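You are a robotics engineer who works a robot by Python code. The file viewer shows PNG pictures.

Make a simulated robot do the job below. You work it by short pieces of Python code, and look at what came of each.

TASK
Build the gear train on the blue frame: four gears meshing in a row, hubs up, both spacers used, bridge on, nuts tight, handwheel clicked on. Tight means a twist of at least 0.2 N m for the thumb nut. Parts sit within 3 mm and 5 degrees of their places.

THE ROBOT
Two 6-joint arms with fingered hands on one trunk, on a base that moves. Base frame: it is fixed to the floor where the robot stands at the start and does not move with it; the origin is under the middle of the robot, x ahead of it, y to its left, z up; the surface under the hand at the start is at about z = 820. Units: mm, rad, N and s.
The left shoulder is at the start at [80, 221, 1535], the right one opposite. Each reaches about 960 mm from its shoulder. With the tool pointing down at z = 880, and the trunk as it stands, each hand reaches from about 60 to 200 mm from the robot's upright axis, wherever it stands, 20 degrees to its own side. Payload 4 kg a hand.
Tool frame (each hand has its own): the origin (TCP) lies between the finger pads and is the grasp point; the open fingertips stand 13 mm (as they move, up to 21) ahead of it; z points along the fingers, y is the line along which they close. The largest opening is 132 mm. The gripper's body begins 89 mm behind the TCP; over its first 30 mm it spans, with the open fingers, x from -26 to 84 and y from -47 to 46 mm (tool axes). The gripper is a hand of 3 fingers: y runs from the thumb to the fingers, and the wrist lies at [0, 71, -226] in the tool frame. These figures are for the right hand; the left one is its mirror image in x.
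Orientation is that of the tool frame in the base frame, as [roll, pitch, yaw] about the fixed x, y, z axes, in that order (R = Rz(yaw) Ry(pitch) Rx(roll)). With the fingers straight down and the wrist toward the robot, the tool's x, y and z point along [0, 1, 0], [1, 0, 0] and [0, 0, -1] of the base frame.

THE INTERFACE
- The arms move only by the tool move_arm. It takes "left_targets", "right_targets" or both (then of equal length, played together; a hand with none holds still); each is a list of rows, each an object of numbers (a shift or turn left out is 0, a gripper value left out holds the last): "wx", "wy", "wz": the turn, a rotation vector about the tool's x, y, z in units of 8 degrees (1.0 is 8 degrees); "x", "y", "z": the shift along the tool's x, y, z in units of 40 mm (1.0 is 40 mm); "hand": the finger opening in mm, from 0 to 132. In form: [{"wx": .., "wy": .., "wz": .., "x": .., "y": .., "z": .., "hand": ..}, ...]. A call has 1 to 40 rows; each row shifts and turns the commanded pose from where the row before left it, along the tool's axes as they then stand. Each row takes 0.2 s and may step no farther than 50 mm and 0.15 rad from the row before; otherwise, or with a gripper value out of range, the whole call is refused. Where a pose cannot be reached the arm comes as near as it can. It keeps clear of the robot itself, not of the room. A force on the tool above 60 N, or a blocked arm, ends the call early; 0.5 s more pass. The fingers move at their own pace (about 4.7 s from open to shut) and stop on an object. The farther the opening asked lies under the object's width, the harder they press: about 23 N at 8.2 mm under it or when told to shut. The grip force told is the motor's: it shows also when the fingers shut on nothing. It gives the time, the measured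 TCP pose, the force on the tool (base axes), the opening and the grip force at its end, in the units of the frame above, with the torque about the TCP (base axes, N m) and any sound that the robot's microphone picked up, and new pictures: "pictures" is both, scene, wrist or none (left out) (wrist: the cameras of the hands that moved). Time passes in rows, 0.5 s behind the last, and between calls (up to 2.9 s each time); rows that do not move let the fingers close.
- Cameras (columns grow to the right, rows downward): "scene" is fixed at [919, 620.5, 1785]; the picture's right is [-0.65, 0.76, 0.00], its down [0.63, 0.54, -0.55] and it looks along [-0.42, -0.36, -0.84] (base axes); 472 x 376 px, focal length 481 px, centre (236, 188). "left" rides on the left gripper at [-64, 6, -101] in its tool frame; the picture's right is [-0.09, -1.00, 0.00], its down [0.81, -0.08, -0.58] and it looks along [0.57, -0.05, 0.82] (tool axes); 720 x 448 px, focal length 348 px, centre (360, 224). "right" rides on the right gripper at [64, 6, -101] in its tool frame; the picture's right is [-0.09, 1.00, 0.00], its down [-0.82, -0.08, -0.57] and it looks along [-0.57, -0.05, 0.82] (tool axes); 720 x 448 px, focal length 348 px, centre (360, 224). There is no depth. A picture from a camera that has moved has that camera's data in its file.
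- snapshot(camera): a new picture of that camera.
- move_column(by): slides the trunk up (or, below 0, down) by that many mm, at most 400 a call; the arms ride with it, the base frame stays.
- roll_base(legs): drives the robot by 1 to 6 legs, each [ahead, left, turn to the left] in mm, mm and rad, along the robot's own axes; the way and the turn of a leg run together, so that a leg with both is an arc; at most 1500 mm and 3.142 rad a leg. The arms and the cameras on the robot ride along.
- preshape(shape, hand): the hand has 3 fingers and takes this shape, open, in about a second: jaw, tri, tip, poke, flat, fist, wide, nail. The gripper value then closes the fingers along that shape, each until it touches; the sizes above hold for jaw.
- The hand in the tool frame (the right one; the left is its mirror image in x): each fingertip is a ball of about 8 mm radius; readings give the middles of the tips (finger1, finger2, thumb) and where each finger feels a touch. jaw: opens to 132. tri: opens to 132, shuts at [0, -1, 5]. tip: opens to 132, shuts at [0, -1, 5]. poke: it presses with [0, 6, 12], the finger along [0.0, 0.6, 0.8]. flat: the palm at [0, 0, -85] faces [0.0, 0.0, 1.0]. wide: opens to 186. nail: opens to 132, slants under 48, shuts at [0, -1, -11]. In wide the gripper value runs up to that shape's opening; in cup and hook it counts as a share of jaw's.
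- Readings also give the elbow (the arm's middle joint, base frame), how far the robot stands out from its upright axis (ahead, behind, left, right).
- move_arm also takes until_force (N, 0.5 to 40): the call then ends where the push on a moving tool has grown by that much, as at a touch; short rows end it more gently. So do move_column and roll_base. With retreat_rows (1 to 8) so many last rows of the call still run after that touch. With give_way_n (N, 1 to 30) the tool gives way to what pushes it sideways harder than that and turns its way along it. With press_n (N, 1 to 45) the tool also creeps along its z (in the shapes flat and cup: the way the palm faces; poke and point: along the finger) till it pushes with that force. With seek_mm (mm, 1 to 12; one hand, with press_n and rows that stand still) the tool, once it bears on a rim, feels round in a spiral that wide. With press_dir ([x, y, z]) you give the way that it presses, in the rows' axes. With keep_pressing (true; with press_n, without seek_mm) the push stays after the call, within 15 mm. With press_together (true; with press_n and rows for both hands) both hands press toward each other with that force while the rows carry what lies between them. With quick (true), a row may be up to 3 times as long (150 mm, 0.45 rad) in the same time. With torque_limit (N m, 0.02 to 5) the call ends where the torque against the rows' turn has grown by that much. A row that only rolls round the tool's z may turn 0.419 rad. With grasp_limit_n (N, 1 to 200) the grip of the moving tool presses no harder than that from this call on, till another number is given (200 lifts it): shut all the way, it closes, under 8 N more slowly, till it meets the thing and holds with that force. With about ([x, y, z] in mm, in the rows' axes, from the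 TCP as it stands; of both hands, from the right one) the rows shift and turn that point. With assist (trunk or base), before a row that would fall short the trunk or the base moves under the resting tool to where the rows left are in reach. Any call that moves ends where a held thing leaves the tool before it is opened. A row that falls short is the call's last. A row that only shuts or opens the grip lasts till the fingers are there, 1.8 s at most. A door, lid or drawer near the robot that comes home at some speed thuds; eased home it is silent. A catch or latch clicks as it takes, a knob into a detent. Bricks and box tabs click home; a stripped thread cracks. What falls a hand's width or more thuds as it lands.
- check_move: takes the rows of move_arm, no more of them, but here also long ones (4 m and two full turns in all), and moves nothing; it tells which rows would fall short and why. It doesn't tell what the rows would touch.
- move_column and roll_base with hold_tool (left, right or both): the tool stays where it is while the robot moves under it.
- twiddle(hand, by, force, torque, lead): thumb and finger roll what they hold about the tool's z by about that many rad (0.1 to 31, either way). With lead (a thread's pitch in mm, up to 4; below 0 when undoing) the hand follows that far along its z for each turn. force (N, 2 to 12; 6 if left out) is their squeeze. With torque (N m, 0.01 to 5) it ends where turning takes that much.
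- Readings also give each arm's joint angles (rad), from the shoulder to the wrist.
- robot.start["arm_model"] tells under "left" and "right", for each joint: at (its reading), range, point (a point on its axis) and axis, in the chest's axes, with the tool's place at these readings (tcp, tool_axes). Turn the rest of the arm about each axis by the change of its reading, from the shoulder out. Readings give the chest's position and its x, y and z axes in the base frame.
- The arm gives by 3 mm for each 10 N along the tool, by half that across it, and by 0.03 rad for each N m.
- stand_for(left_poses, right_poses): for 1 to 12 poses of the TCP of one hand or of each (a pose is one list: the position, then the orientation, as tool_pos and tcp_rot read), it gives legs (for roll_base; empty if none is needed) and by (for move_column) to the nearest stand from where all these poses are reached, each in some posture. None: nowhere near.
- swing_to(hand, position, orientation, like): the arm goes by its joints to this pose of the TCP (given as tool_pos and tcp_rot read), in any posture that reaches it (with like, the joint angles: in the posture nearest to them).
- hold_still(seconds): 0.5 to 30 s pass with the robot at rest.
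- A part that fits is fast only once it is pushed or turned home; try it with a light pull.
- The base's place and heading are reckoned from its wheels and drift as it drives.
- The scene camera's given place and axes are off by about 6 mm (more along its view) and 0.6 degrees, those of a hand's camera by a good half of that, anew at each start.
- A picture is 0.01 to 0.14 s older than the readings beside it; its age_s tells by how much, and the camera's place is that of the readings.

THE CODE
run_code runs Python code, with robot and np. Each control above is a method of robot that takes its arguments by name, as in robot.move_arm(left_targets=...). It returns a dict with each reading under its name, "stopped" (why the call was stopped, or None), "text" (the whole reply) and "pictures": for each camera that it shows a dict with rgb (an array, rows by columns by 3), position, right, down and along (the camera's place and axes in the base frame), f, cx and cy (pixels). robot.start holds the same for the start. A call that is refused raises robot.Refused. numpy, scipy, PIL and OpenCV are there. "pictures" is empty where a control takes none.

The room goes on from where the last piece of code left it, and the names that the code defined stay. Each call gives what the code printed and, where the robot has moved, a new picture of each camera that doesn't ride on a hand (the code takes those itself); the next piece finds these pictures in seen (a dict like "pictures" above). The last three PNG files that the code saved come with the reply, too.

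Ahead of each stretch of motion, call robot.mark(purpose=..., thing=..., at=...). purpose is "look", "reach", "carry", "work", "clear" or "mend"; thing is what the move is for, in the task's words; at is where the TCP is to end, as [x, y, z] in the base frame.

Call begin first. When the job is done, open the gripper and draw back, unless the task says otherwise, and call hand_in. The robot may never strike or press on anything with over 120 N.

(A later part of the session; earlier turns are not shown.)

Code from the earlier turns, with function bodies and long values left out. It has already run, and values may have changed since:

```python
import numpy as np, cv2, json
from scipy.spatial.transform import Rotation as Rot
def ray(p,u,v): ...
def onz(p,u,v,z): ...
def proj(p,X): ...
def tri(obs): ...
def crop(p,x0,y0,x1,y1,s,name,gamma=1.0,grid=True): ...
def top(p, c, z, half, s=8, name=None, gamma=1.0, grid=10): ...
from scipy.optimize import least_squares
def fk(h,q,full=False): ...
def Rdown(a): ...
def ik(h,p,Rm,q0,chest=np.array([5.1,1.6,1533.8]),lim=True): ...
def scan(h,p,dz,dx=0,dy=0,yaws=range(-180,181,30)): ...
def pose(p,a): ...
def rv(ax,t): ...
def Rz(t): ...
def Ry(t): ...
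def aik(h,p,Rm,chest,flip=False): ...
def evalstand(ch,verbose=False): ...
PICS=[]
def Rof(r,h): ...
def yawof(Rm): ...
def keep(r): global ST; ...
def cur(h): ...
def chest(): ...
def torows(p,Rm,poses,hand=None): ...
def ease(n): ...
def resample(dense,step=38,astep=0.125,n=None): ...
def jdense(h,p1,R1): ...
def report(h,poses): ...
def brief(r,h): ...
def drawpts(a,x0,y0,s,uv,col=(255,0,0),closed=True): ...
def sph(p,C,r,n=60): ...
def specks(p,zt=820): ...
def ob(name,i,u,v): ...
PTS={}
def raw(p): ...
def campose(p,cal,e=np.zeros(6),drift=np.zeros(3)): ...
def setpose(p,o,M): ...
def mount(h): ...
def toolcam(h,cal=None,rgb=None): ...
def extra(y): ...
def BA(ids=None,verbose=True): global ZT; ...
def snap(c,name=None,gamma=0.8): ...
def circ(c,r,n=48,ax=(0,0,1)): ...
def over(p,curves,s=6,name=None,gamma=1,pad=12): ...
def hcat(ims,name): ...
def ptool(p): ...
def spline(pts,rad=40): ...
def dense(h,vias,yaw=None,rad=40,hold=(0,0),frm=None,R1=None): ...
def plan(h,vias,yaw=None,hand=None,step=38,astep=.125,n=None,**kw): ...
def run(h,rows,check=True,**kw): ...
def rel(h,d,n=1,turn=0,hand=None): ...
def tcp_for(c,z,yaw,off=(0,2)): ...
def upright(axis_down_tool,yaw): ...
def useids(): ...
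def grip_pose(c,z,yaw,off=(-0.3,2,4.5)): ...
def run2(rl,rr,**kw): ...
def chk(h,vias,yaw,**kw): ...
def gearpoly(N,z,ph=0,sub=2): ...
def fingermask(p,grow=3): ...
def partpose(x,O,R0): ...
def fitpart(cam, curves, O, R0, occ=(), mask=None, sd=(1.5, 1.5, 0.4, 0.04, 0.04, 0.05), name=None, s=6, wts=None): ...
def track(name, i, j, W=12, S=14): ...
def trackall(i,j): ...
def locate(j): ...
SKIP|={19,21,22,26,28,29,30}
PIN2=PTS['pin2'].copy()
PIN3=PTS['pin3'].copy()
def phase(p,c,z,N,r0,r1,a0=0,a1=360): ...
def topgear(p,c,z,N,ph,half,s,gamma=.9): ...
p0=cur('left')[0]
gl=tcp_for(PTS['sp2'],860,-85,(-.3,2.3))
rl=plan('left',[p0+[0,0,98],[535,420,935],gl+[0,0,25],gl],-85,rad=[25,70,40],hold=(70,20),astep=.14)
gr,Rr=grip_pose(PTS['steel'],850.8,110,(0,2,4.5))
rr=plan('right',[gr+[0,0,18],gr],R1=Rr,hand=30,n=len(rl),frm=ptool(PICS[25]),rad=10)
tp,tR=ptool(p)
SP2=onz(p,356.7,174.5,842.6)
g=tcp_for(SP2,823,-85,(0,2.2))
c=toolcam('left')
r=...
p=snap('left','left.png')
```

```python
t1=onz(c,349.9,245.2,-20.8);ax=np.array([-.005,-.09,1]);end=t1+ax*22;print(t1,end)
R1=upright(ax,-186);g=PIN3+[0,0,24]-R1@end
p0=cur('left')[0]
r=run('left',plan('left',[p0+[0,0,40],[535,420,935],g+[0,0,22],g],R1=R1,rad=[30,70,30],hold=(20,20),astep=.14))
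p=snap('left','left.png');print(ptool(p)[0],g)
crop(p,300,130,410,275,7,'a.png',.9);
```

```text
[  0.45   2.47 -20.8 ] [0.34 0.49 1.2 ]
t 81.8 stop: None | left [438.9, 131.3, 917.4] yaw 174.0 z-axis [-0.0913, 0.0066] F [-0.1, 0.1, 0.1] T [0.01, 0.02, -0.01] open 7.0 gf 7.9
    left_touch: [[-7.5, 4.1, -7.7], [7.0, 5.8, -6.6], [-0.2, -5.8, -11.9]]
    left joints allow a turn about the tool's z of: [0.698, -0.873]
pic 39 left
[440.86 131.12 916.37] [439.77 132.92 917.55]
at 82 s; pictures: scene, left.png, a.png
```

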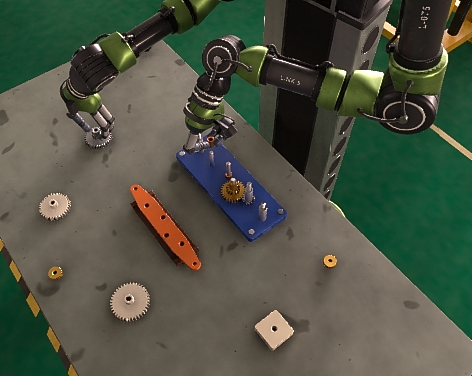

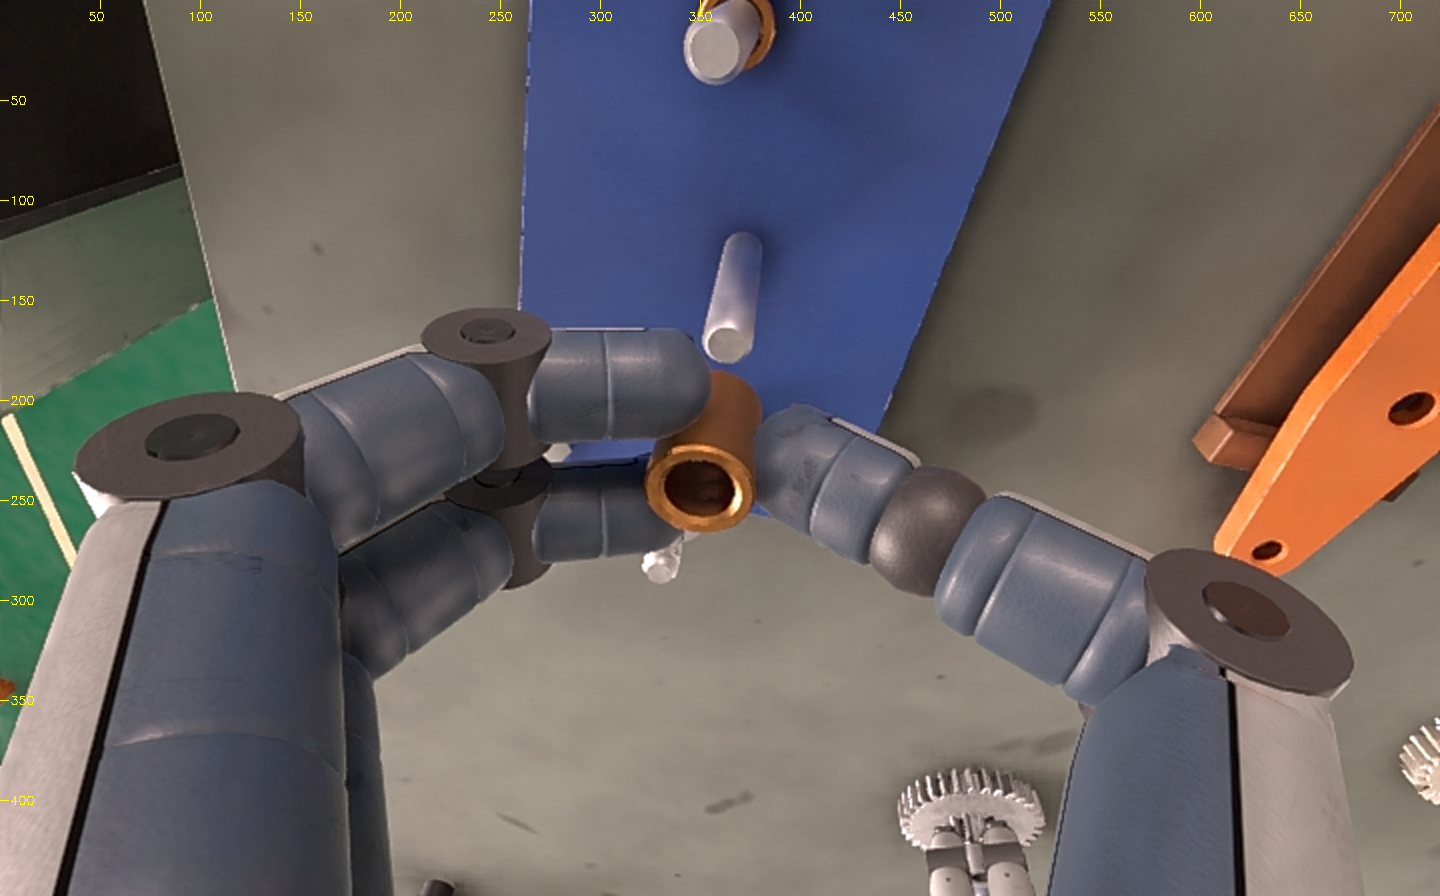

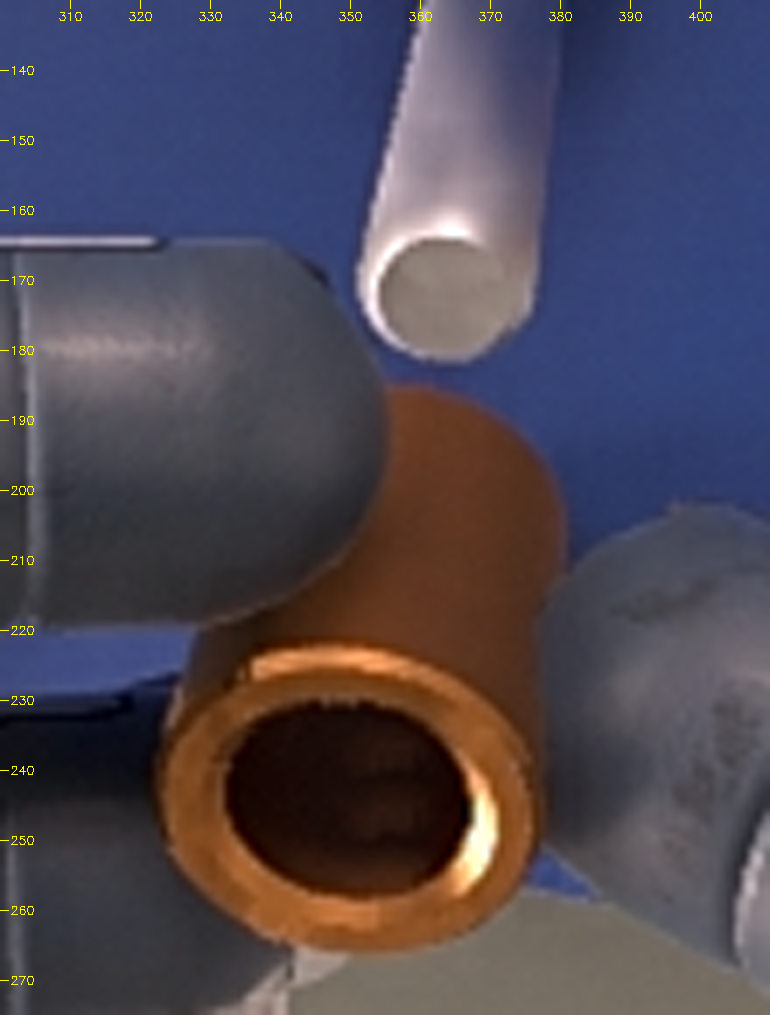

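```python
for n,u,v in [('pin3',363.4,172.5),('pin2',357.3,25.7),('studR',329.3,286.3),('br4',706,204.3),('br5',635,276)]: ob(n,39,u,v)
tp,tR=locate(39);q=onz(PICS[39],363.4,172.5,892.2);d=q-(tp+tR@end);print(q,d)
d=d+[-.2,-.3,0]
r=run('left',rel('left',[d[0],d[1],d[2]+4],4)+rel('left',[0,0,-13],4)+rel('left',[0,0,-43],9),until_force=6)
p=snap('left','left.png');tp,tR=ptool(p);print(tp+tR@end)
```

```text
located 5 1.3558309469842698
[439.06 132.43 892.2 ] [  0.38   0.78 -23.12]
t 85.7 stop: None | left [438.9, 132.1, 841.0] yaw 174.0 z-axis [-0.0934, 0.0059] F [0.3, 1.4, -0.5] T [0.01, 0.03, -0.02] open 7.7 gf 5.7
    left_touch: [[-7.7, 4.5, -7.6], [7.0, 6.4, -7.3], [-0.4, -6.1, -11.6]]
    left joints allow a turn about the tool's z of: [0.698, -1.396]
pic 40 left
[438.76 131.24 838.24]
at 86 s; pictures: scene, left.png
```

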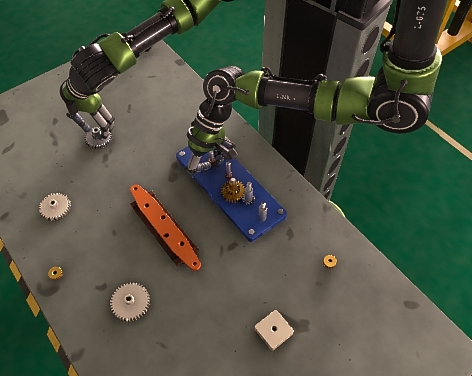

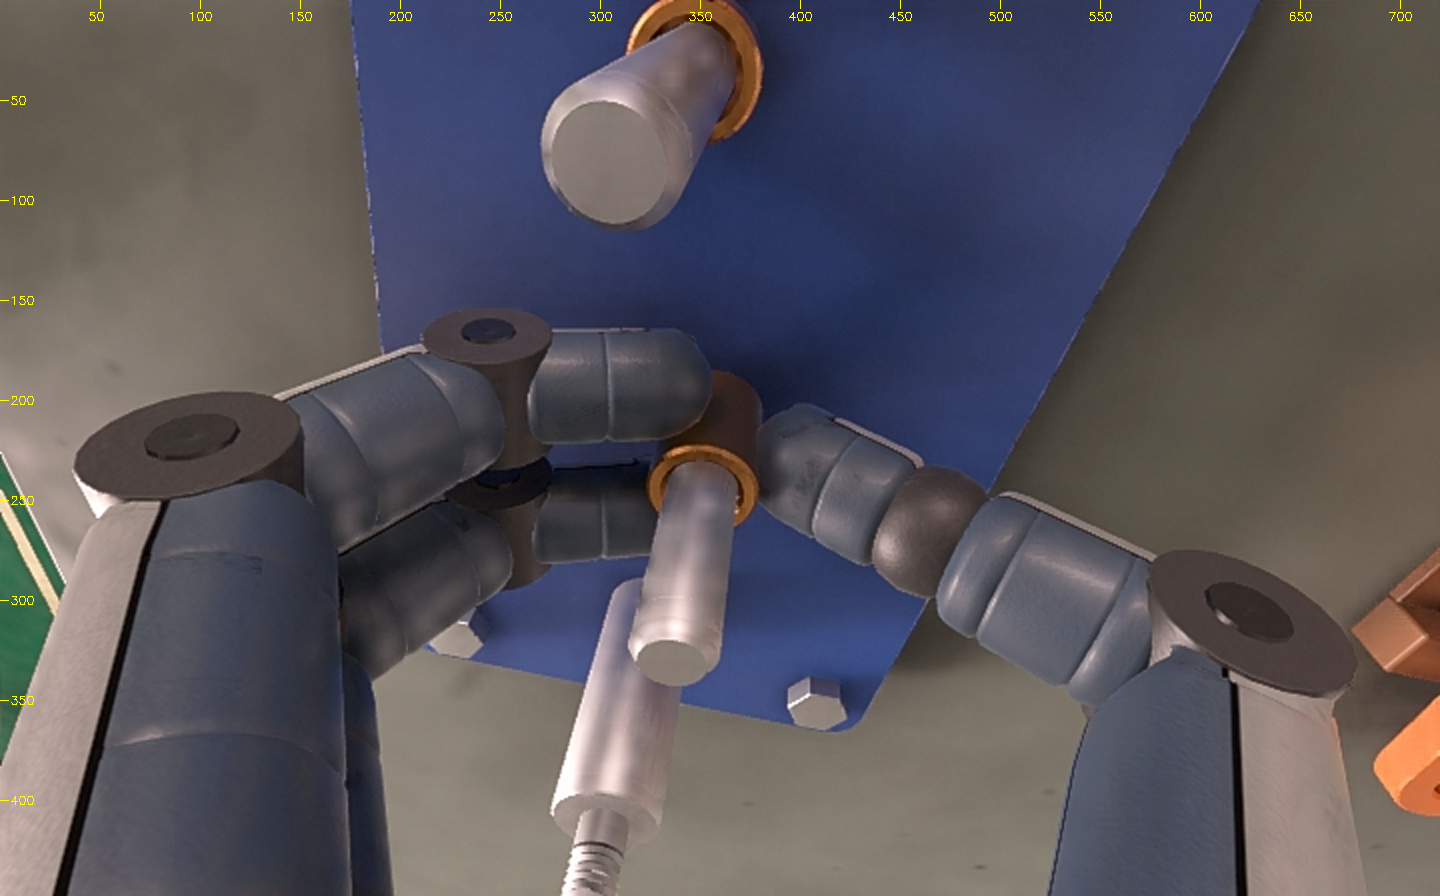

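```python
robot.mark(purpose='clear',thing='long spacer',at=[439,132,930])
r=run('left',[{'hand':26}])
snap('left','a.png')
p0=cur('left')[0];gl=tcp_for(PTS['nut2'],858,-100,(0,1.3))
rl=plan('left',[p0+[0,0,105],[520,380,940],gl+[8,-8,25],gl],-100,rad=[25,70,40],hold=(70,20),astep=.14,hand=lambda i,p:26 if i<3 else 42)
robot.mark(purpose='reach',thing='thumb nut',at=gl.tolist())
r=run('left',rl)
snap('left','left.png');p=snap('right','right.png')
ob('steel',36,361.5,207.3);tp,tR=ptool(p);print(tp,tR.T@(onz(p,361.5,207.3,854.3)-tp))
```

```text
t 86.9 stop: None | left [438.9, 132.4, 841.0] yaw 174.0 z-axis [-0.0914, 0.0056] F [-0.2, 1.0, -1.4] T [0.02, 0.0, -0.01] open 26.1 gf 0.1
    left_mean force: [0.04, 0.17, -0.41]
    right_mean force: [-0.01, -0.05, 0.04]
    left joints allow a turn about the tool's z of: [0.698, -1.396]
pic 41 left
t 90.8 stop: None | left [462.1, 487.2, 858.5] yaw -100.3 z-axis [0.004, -0.0003] F [-0.1, -0.1, 0.3] T [0.01, -0.02, 0.01] open 42.1 gf 0.0
    left joints allow a turn about the tool's z of: [0.175, -1.396]
pic 42 left
pic 43 right
[ 555.05 -155.72  853.56] [ 1.58  1.61 -0.7 ]
at 91 s; pictures: scene, a.png, left.png, right.png
```

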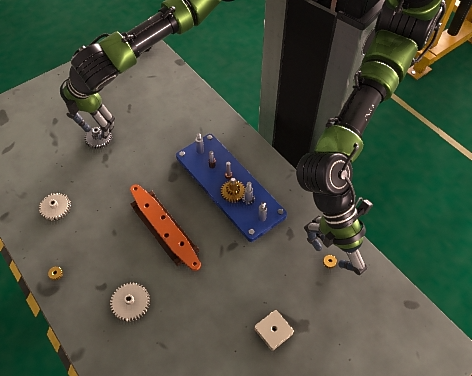

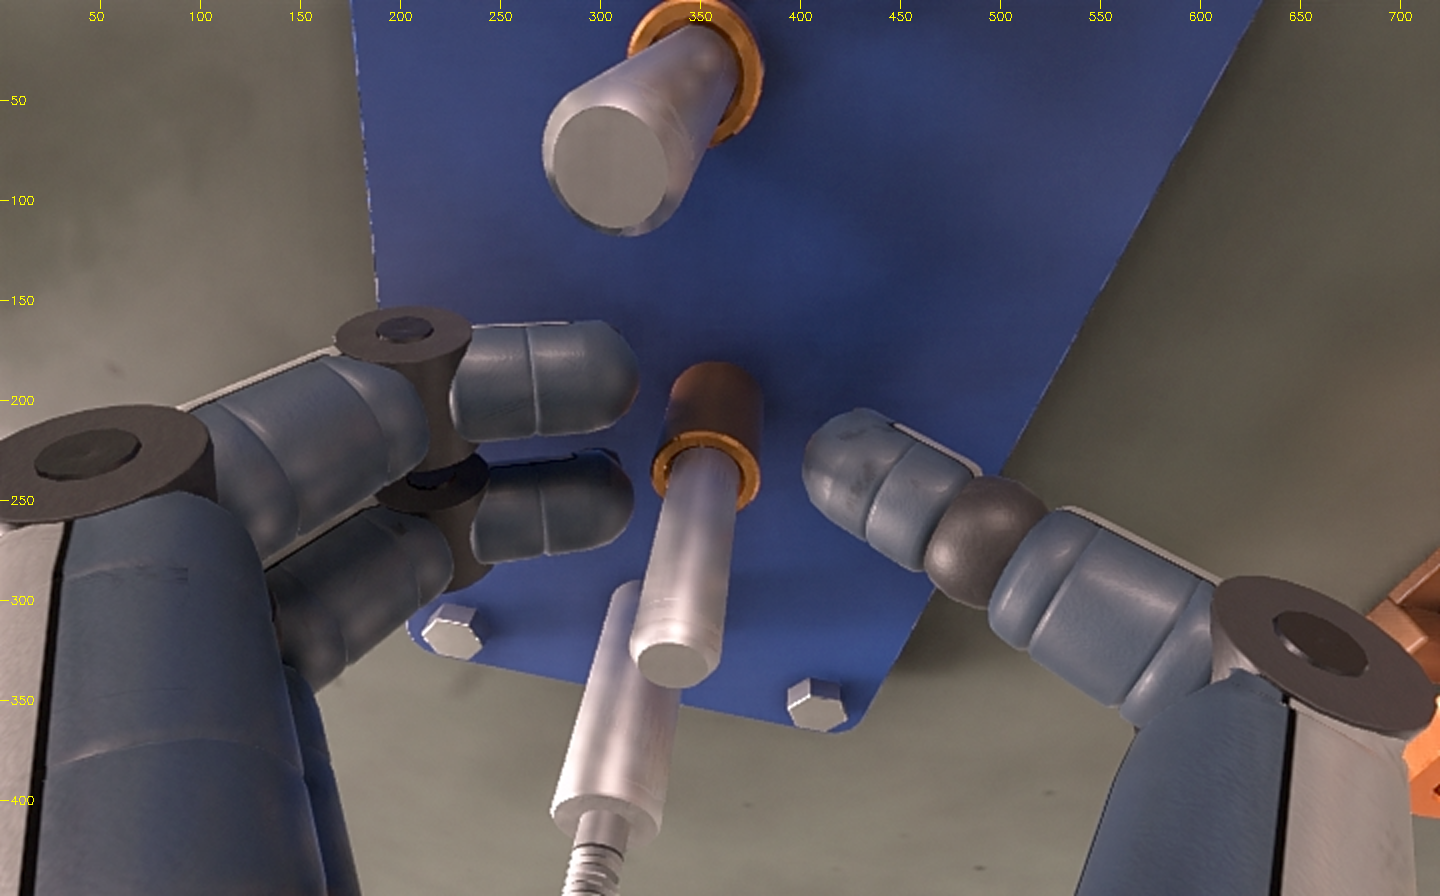

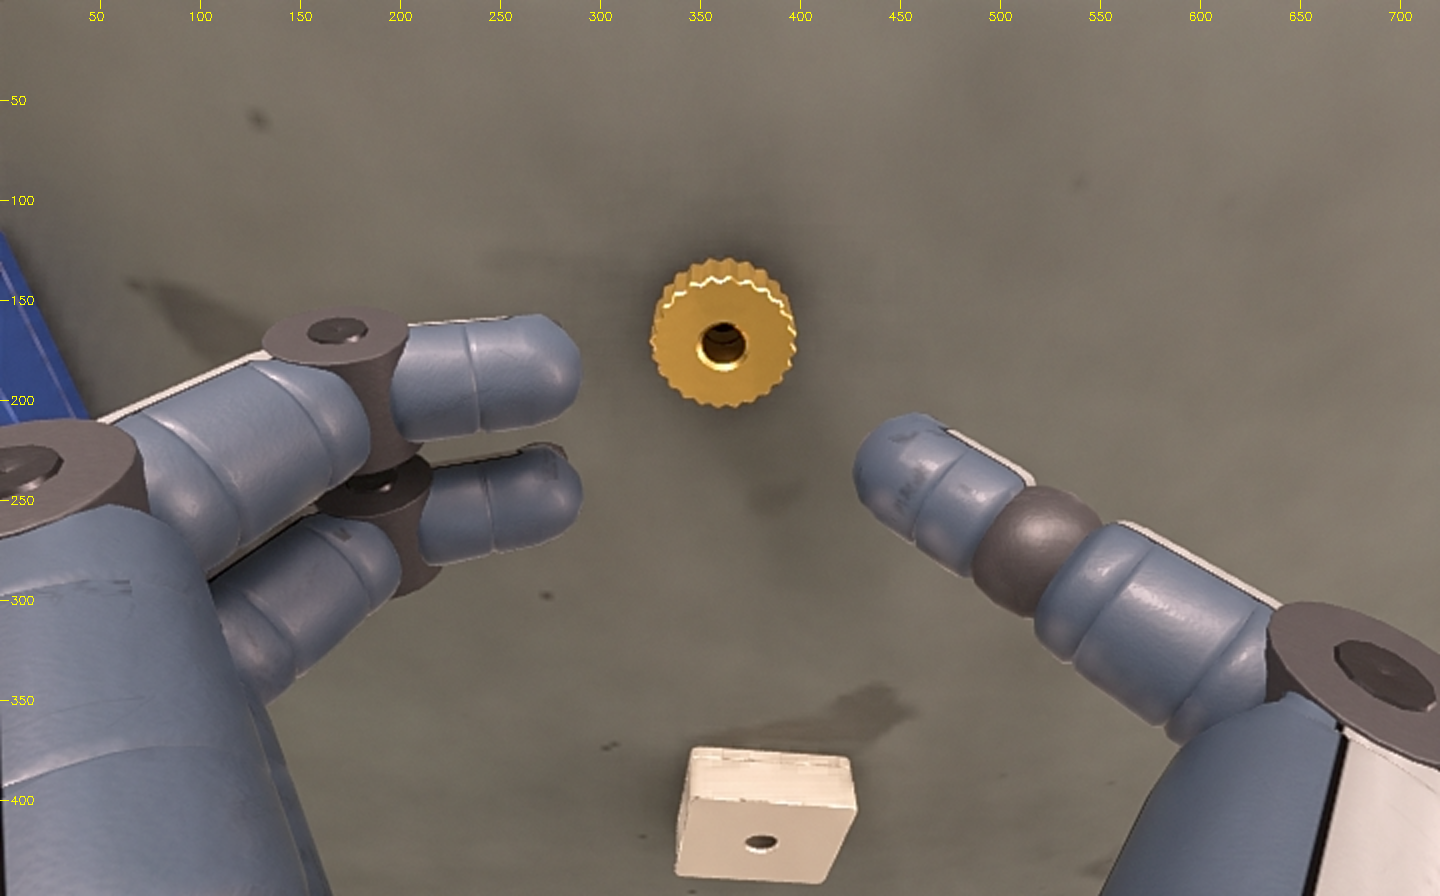

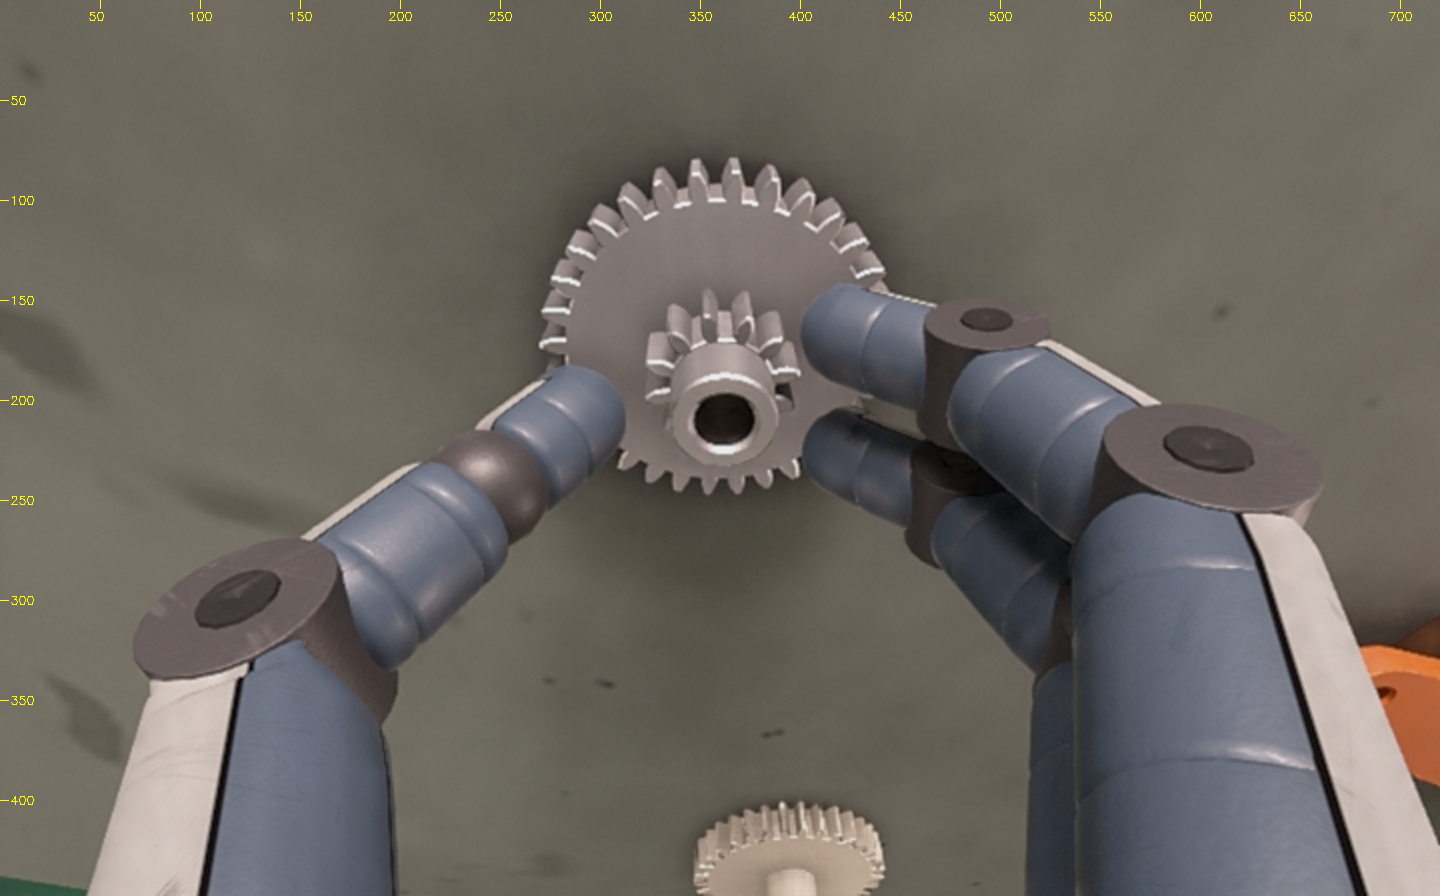

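```python
c=toolcam('right');print(onz(c,362.3,210.3,-.7))
robot.mark(purpose='reach',thing='steel gear',at=cur('right')[0].tolist())
r=run('right',[{'hand':0}]*5,grasp_limit_n=14);print(r['right_fingertips'])
robot.mark(purpose='carry',thing='steel gear',at=[PIN2[0],PIN2[1],881])
if 6<r['right_opening']<13:
    r=run('right',rel('right',[0,0,24],3))
p=snap('right','right.png')
hcat([crop(PICS[i],260,70,455,245,4,None,.9) for i in (43,44)],'a.png')
```

```text
[ 0.41  1.77 -0.7 ]
t 93.0 stop: None | right [555.9, -157.3, 851.6] yaw 110.3 z-axis [-0.0112, 0.0274] F [0.1, -0.4, 0.5] T [0.06, 0.02, 0.0] open 11.9 gf 12.4
    left_mean force: [0.08, 0.07, -0.06]
    right_mean force: [0.11, 0.03, 0.18]
    right_touch: [[7.3, 13.4, 13.2], [-9.4, 10.1, 10.4], [0.4, -7.3, 3.4]]
    right joints allow a turn about the tool's z of: [1.396, -0.349]
[[11.9, 14.6, 4.7], [-11.9, 11.9, 4.7], [-0.8, -13.4, 3.4]]
t 94.3 stop: None | right [555.9, -156.6, 877.5] yaw 110.3 z-axis [-0.0105, 0.0255] F [0.4, -0.2, -3.7] T [-0.03, 0.06, -0.04] open 9.9 gf 14.0
    right_touch: [[6.9, 9.0, 4.1], [-6.9, 8.5, 5.9], [0.9, -6.4, 3.8]]
    right joints allow a turn about the tool's z of: [1.222, -0.349]
pic 44 right
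at 94 s; pictures: scene, right.png, a.png
```

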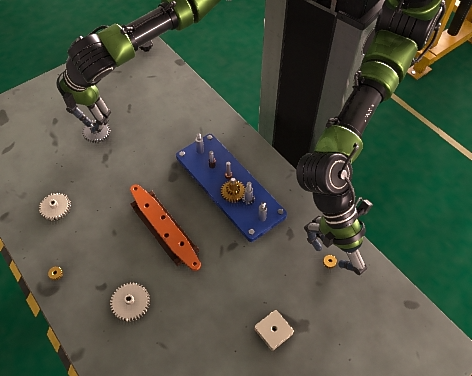

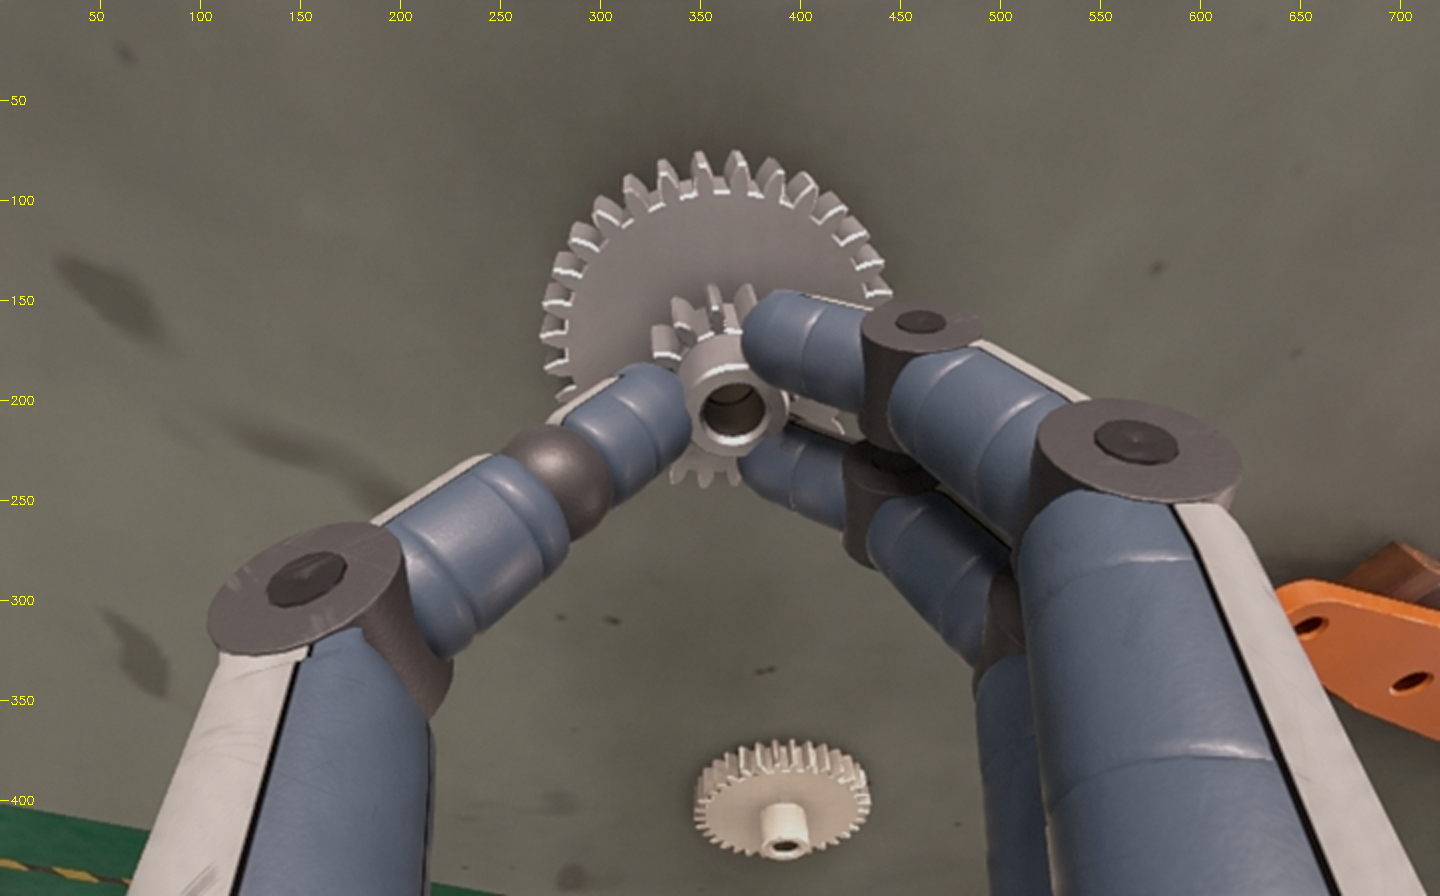

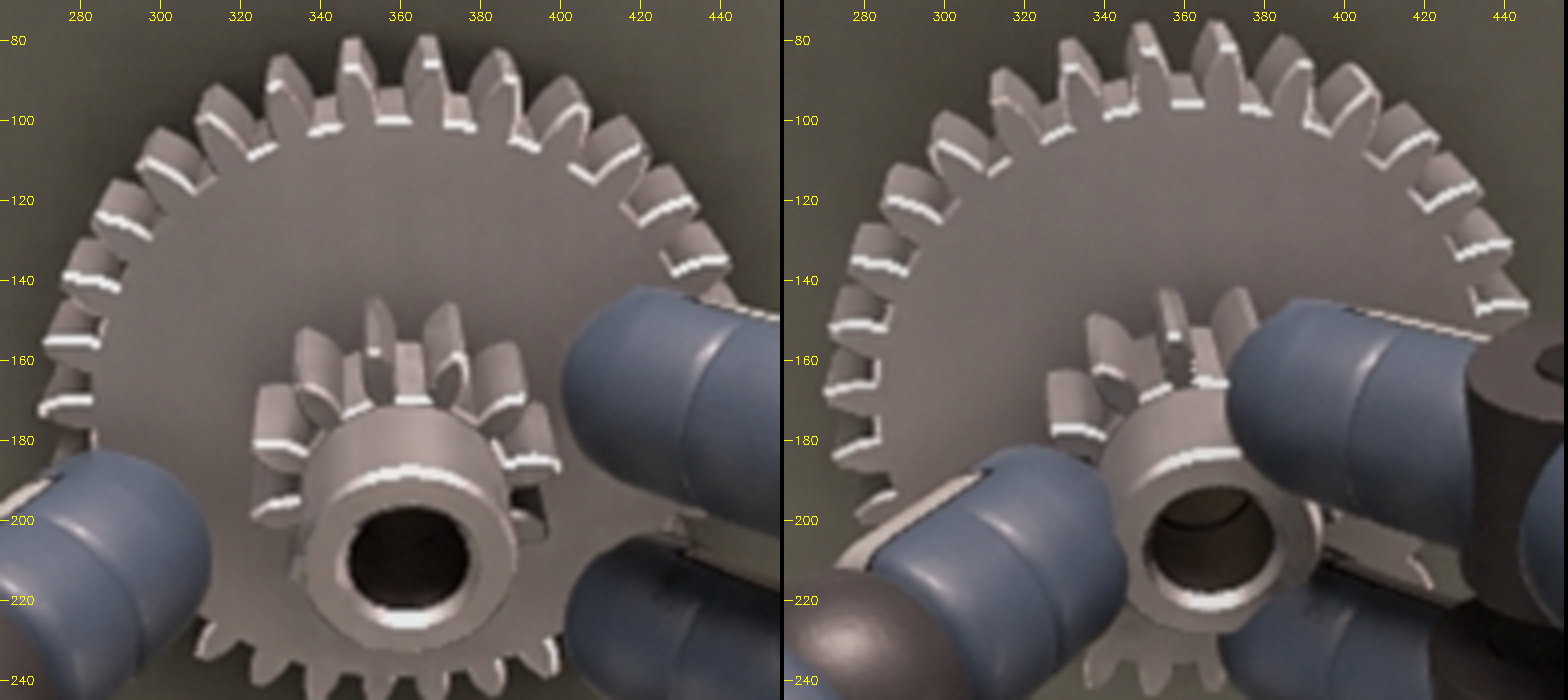

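```python
def relpose(h,ref,pts,sd=(2,2,1.5,.06,.06,.06)):
    # ref=(origin,R) of the part in the tool frame in the reference picture; pts: (height in part, uv there, uv now)
    c=toolcam(h);o,Rm=ref;X=[]
    for z,a,b in pts:
        e,d=ray(c,*a);n=Rm[:,2];X.append(e+d*((o+n*z-e)@n)/(d@n))
    X=np.array(X);U=np.array([b for z,a,b in pts]);sd=np.array(sd);piv=np.array([0,2,4.5])
    def f(x):
        y=x*sd;return np.r_[((proj(c,(X-piv)@Rot.from_rotvec(y[3:]).as_matrix().T+piv+y[:3])-U)/.5).ravel(),x]
    s=least_squares(f,np.zeros(6));y=s.x*sd;D=Rot.from_rotvec(y[3:]).as_matrix()
    print('moved',y[:3],np.degrees(y[3:]),'res',np.abs(s.fun[:-6]).max()*.5,'sd',np.sqrt(np.diag(np.linalg.inv(s.jac.T@s.jac)))*sd)
    return D@(o-piv)+piv+y[:3],D@Rm
tp,tR=ptool(PICS[43]);Rt=tR.T@Rz(np.radians(-.8));ot=onz(c,362.3,210.3,-.7)-33.2*Rt[:,2];REF=(ot,Rt);print(ot)
o1,Rt1=relpose('right',REF,[(10,(348,86.5),(351.3,82.5)),(10,(367.5,86),(370.8,81.8)),(10,(270,172.5),(270.5,168.3)),(10,(442,136),(442,131)),(33,(362.3,210.3),(366.7,206)),(10,(354,247),(352,243.5)),(21,(353.3,158),(357.3,154)),(21,(323,181),(326.5,177)),(0,(366.7,78.7),(368.5,75))])
def target(Rt1,ph,pitch,yaw0):
    R=Rz(np.radians(ph))@Rt1.T;k=np.round((((yaw0-yawof(R))+180)%360-180)/pitch);return Rz(np.radians(k*pitch))@R
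R1=target(Rt1,-3.0,11.25,166);print(o1,yawof(R1),R1[:,2]);g=PIN2+[0,0,12]-R1@o1
p0=cur('right')[0]
r=run('right',plan('right',[p0+[0,10,55],[520,60,958],g+[0,0,16],g],R1=R1,rad=[40,80,25],hold=(10,15)),grasp_limit_n=17)
p=snap('right','right.png');print(ptool(p)[0],g)
hcat([crop(PICS[i],260,70,455,245,4,None,.9) for i in (44,45)],'a.png')
```

```text
[ 0.41  0.86 32.49]
moved [0.78 1.38 1.43] [3.29 0.63 1.45] res 1.2365004194779203 sd [0.14 0.09 0.29 0.01 0.01 0.  ]
[ 1.54  0.65 33.8 ] 165.67571127032264 [-0.08  0.03 -1.  ]
t 97.6 stop: None | right [441.3, 183.9, 938.6] yaw 165.5 z-axis [-0.0736, 0.0367] F [-0.4, -0.7, -3.2] T [0.02, -0.02, -0.02] open 10.3 gf 17.0
    right_touch: [[6.8, 10.2, 3.8], [-7.6, 7.2, 4.3], [1.7, -6.4, 4.1]]
    right joints allow a turn about the tool's z of: [0.524, -1.047]
pic 45 right
[440.35 185.13 938.44] [440.76 182.96 938.  ]
at 98 s; pictures: scene, right.png, a.png
```

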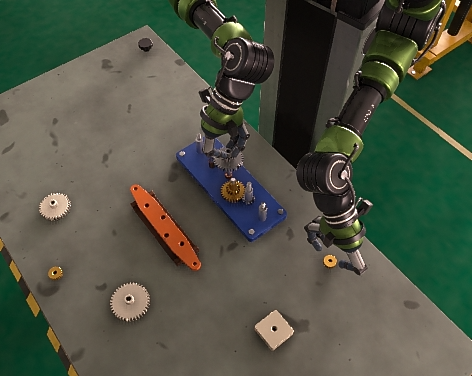

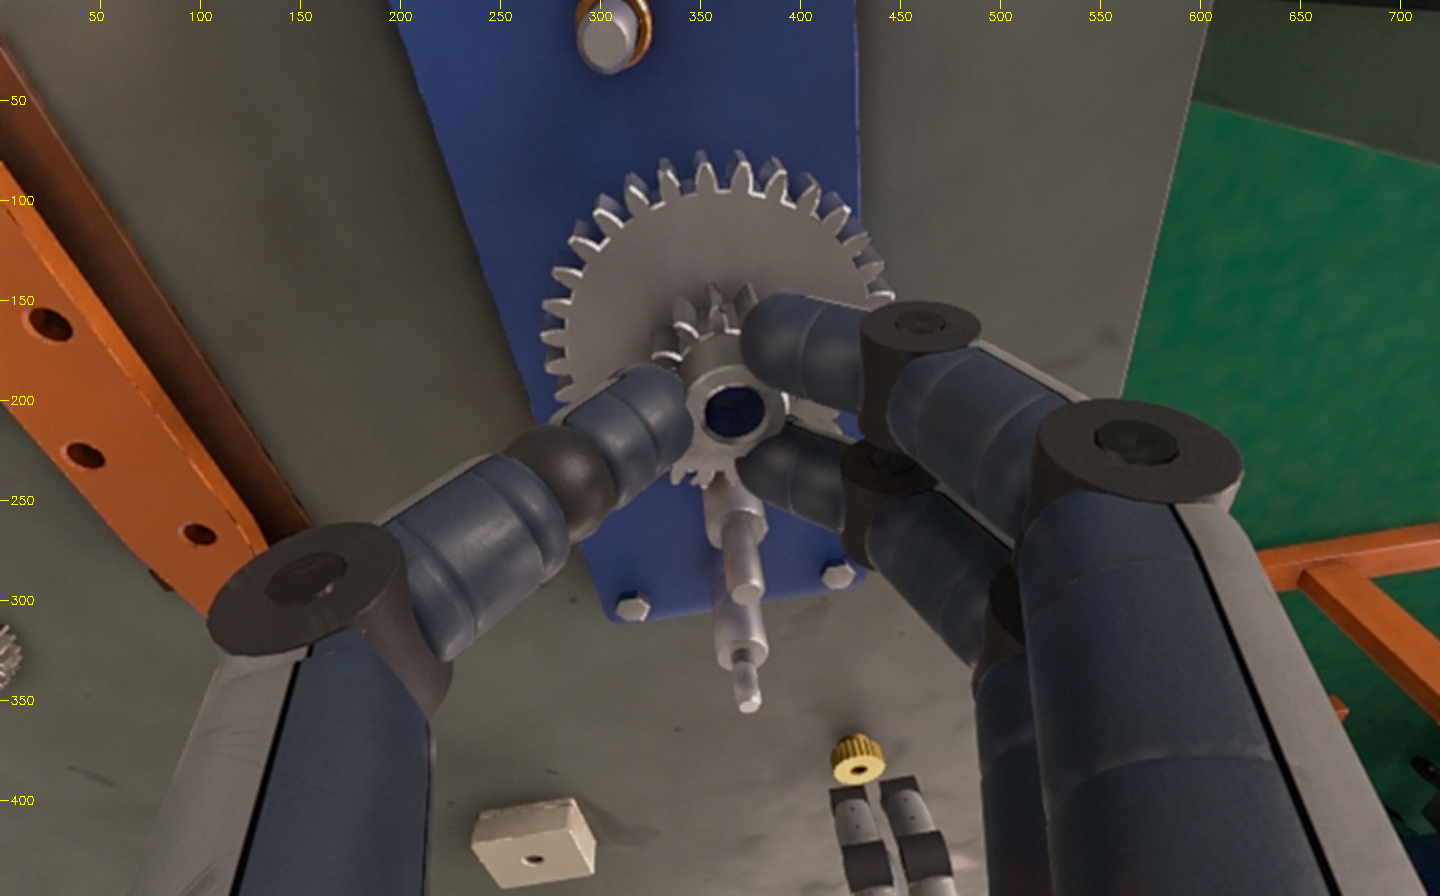

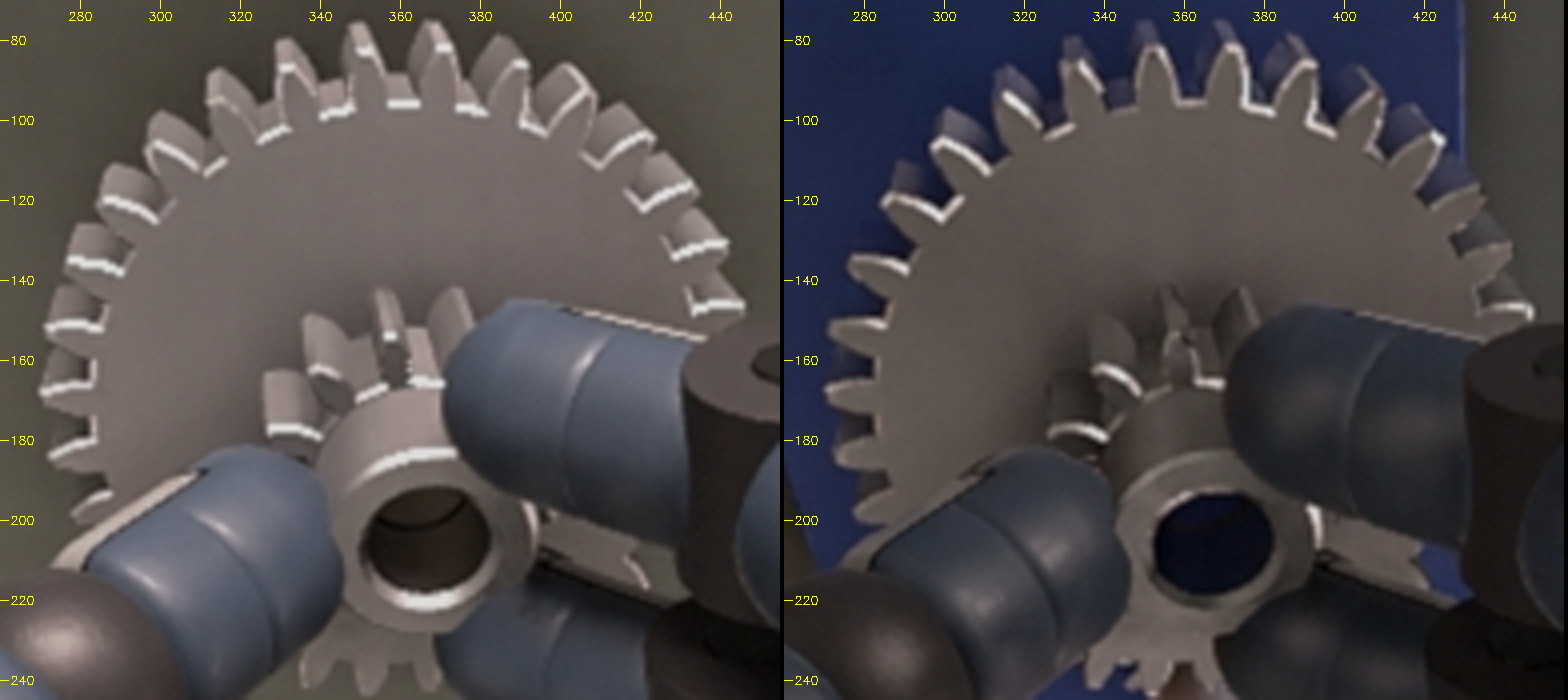

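```python
for n,u,v in [('pin3',302,21.7),('studL',375,353.3),('bolt4',316,305.3),('br3',24.3,162.5),('br2',41.7,228),('br1',99.3,267.3),('blockhole',266.3,429.5),('nut2',429.5,385)]: ob(n,45,u,v)
for n,u,v in [('nut2',361.7,172.7),('blockhole',380.7,421.7)]: ob(n,42,u,v)
SKIP|={32,33,34,37,38,40,41,43,44}
y=BA(useids(),verbose=['pin1','pin2','pin3','hole','studL','studR','nut2'])
PIN2=PTS['pin2'].copy();PIN3=PTS['pin3'].copy()
Rt1=Rz(np.radians(.6))@Rt1
tp,tR=ptool(PICS[45]);print(tp+tR@o1,PIN2,np.degrees(Rot.from_matrix(tR@Rt1).as_euler('zxy')))
```

```text
left [-0.64  0.94  2.99] [ 0.03  0.44 -0.17] sd [0.2  0.23 0.34]
right [ 0.46 -0.08  5.23] [ 0.3   0.24 -0.07] sd [0.21 0.23 0.35]
scene [-2.15 -2.83  5.4 ] [-0.36  0.08  0.3 ] sd [2.07 1.84 0.83]
drift [-0.14 -0.85  0.  ] table 821.25 0.38 specks 31 obs 232 rms 0.16
hole [457.1  259.72 837.32] {13: 0.0, 9: 0.0}
studL [473.56 313.42 902.9 ] {13: 0.0, 14: 0.2, 16: 0.2, 20: 0.2, 23: 0.4, 45: 0.8}
pin2 [437.11 182.34 892.21] {14: 0.2, 9: 0.5, 16: 0.0, 20: 0.9, 31: 0.6, 23: 0.1, 39: 0.3}
pin3 [439.01 132.13 892.25] {14: 0.2, 2: 0.1, 9: 0.0, 16: 0.1, 31: 0.6, 39: 0.2, 45: 0.1}
pin1 [464.31 220.04 891.78] {9: 0.2, 16: 0.1, 31: 1.4, 23: 0.1}
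studR [424.47  79.64 903.15] {2: 0.4, 9: 0.2, 31: 0.1, 39: 0.6}
nut2 [460.96 489.38 837.07] {20: 0.1, 9: 0.2, 23: 0.1, 45: 0.2, 42: 0.1}
[437.59 184.42 904.81] [437.11 182.34 892.21] [52.32  0.14 -0.41]
at 98 s; pictures: none, as the robot has not moved
```

```python
def relpath(h,segs,hand=None):
    p0,R0=cur(h);p,Rm=p0.copy(),R0;ps=[]
    for sg in segs:
        d,n=np.array(sg[0],float),sg[1];t=sg[2] if len(sg)>2 else 0
        for k in range(n): p=p+d/n;Rm=Rz(np.radians(t/n))@Rm;ps.append((p,Rm))
    return torows(p0,R0,ps,hand)
r=run('right',relpath('right',[([-.4,-1.9,-6],2,.9),([0,0,-14],4),([0,0,-23],5),([0,0,-14],6)]),until_force=7)
p=snap('right','right.png');tp,tR=ptool(p);print(tp+tR@o1)
```

```text
t 101.5 stop: None | right [440.3, 183.1, 882.5] yaw 166.2 z-axis [-0.0734, 0.0346] F [-1.7, -0.1, -2.0] T [-0.02, 0.01, 0.01] open 10.2 gf 17.0
    right_touch: [[6.0, 9.8, 5.3], [-6.9, 8.2, 4.9], [1.0, -5.7, 3.6]]
    right joints allow a turn about the tool's z of: [0.873, -1.047]
pic 46 right
[438.11 182.54 848.2 ]
at 101 s; pictures: scene, right.png
```

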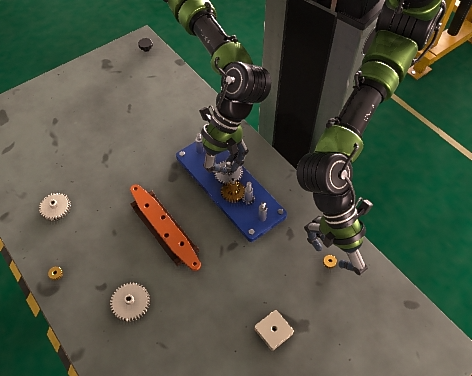

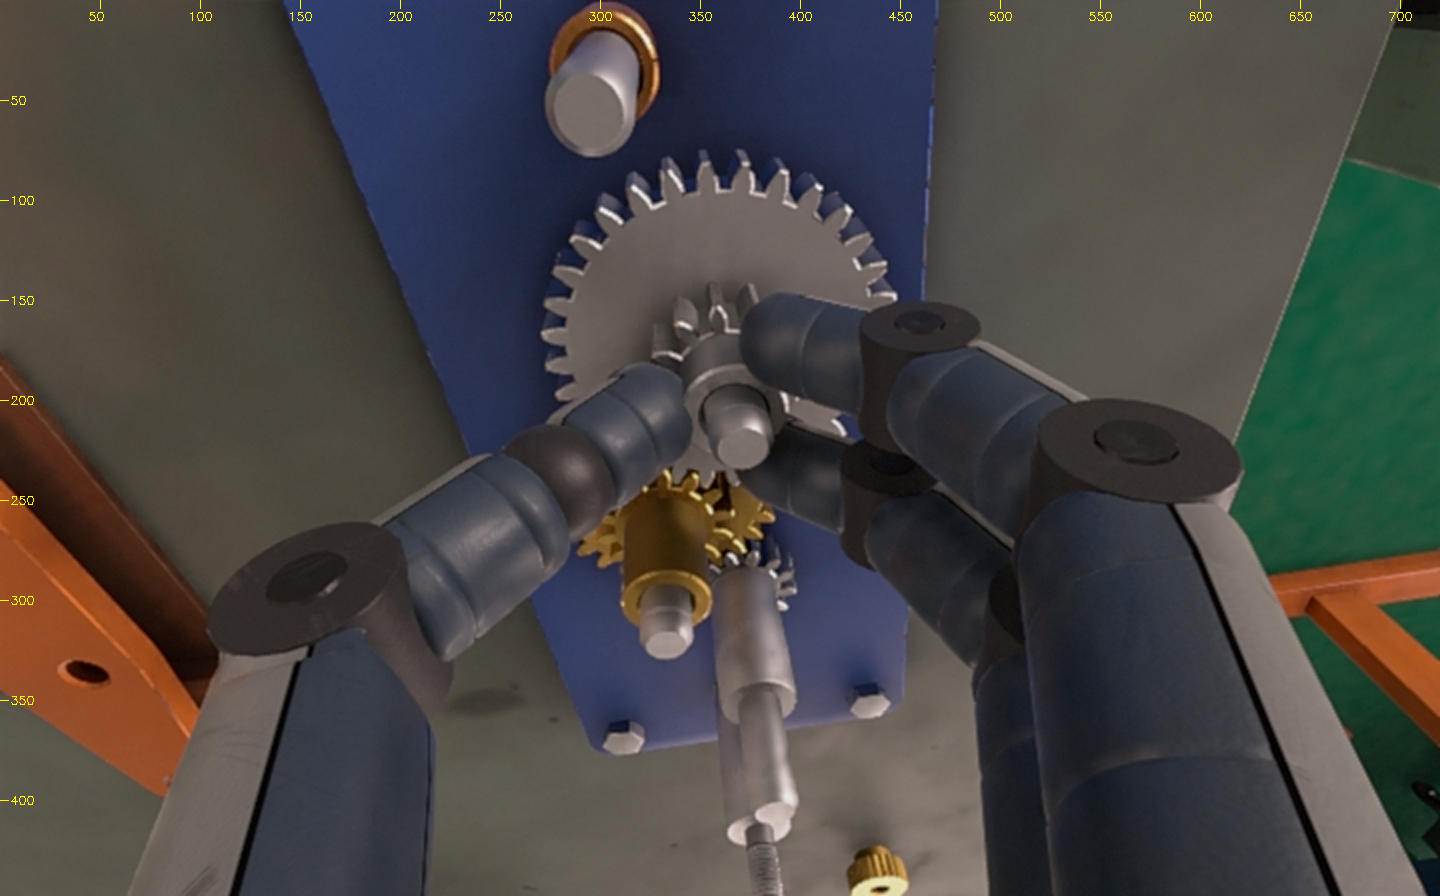

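```python
robot.mark(purpose='clear',thing='steel gear',at=[470,187,940])
r=run('right',[{'hand':32}])
ps=snap('right','a.png')
p0=cur('right')[0]
r=run('right',plan('right',[p0+[0,0,50],p0+[30,3,58]],166,rad=25,hold=(30,0),step=30))
gr=tcp_for(PTS['white'],862,166,(0,2.2))
robot.mark(purpose='reach',thing='big white gear',at=[gr[0],gr[1],829])
r=keep(robot.preshape(shape='nail',hand='right'))
r=run('right',plan('right',[[740,218,925],gr],166,rad=70,hand=30,step=25))
p=snap('right','right.png');print(ptool(p)[0],gr,r['right_fingertips'])
```

```text
t 102.6 stop: None | right [440.7, 183.3, 882.2] yaw 166.2 z-axis [-0.0734, 0.0346] F [0.4, -0.5, -0.2] T [0.02, 0.0, -0.02] open 32.7 gf 0.0
    left_mean force: [0.14, 0.02, 0.01]
    right_mean force: [-0.78, -0.25, -0.36]
    right joints allow a turn about the tool's z of: [0.873, -1.047]
pic 47 right
t 104.0 stop: None | right [471.7, 184.7, 940.2] yaw 166.2 z-axis [-0.0047, 0.0001] F [-0.6, 0.5, -0.5] T [-0.01, -0.03, 0.01] open 33.4 gf 0.0
    right joints allow a turn about the tool's z of: [0.698, -1.047]
t 109.8 stop: None | right [800.1, 225.0, 860.2] yaw 166.2 z-axis [-0.0037, -0.0001] F [0.6, -0.1, -0.2] T [-0.03, -0.02, -0.01] open 30.3 gf 0.0
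    right joints allow a turn about the tool's z of: [0.698, -0.524]
pic 48 right
[799.58 226.65 862.2 ] [799.3  225.85 862.  ] [[12.2, 23.7, -10.4], [-11.2, 23.0, -11.5], [-0.2, -24.1, -11.8]]
at 110 s; pictures: scene, a.png, right.png
```

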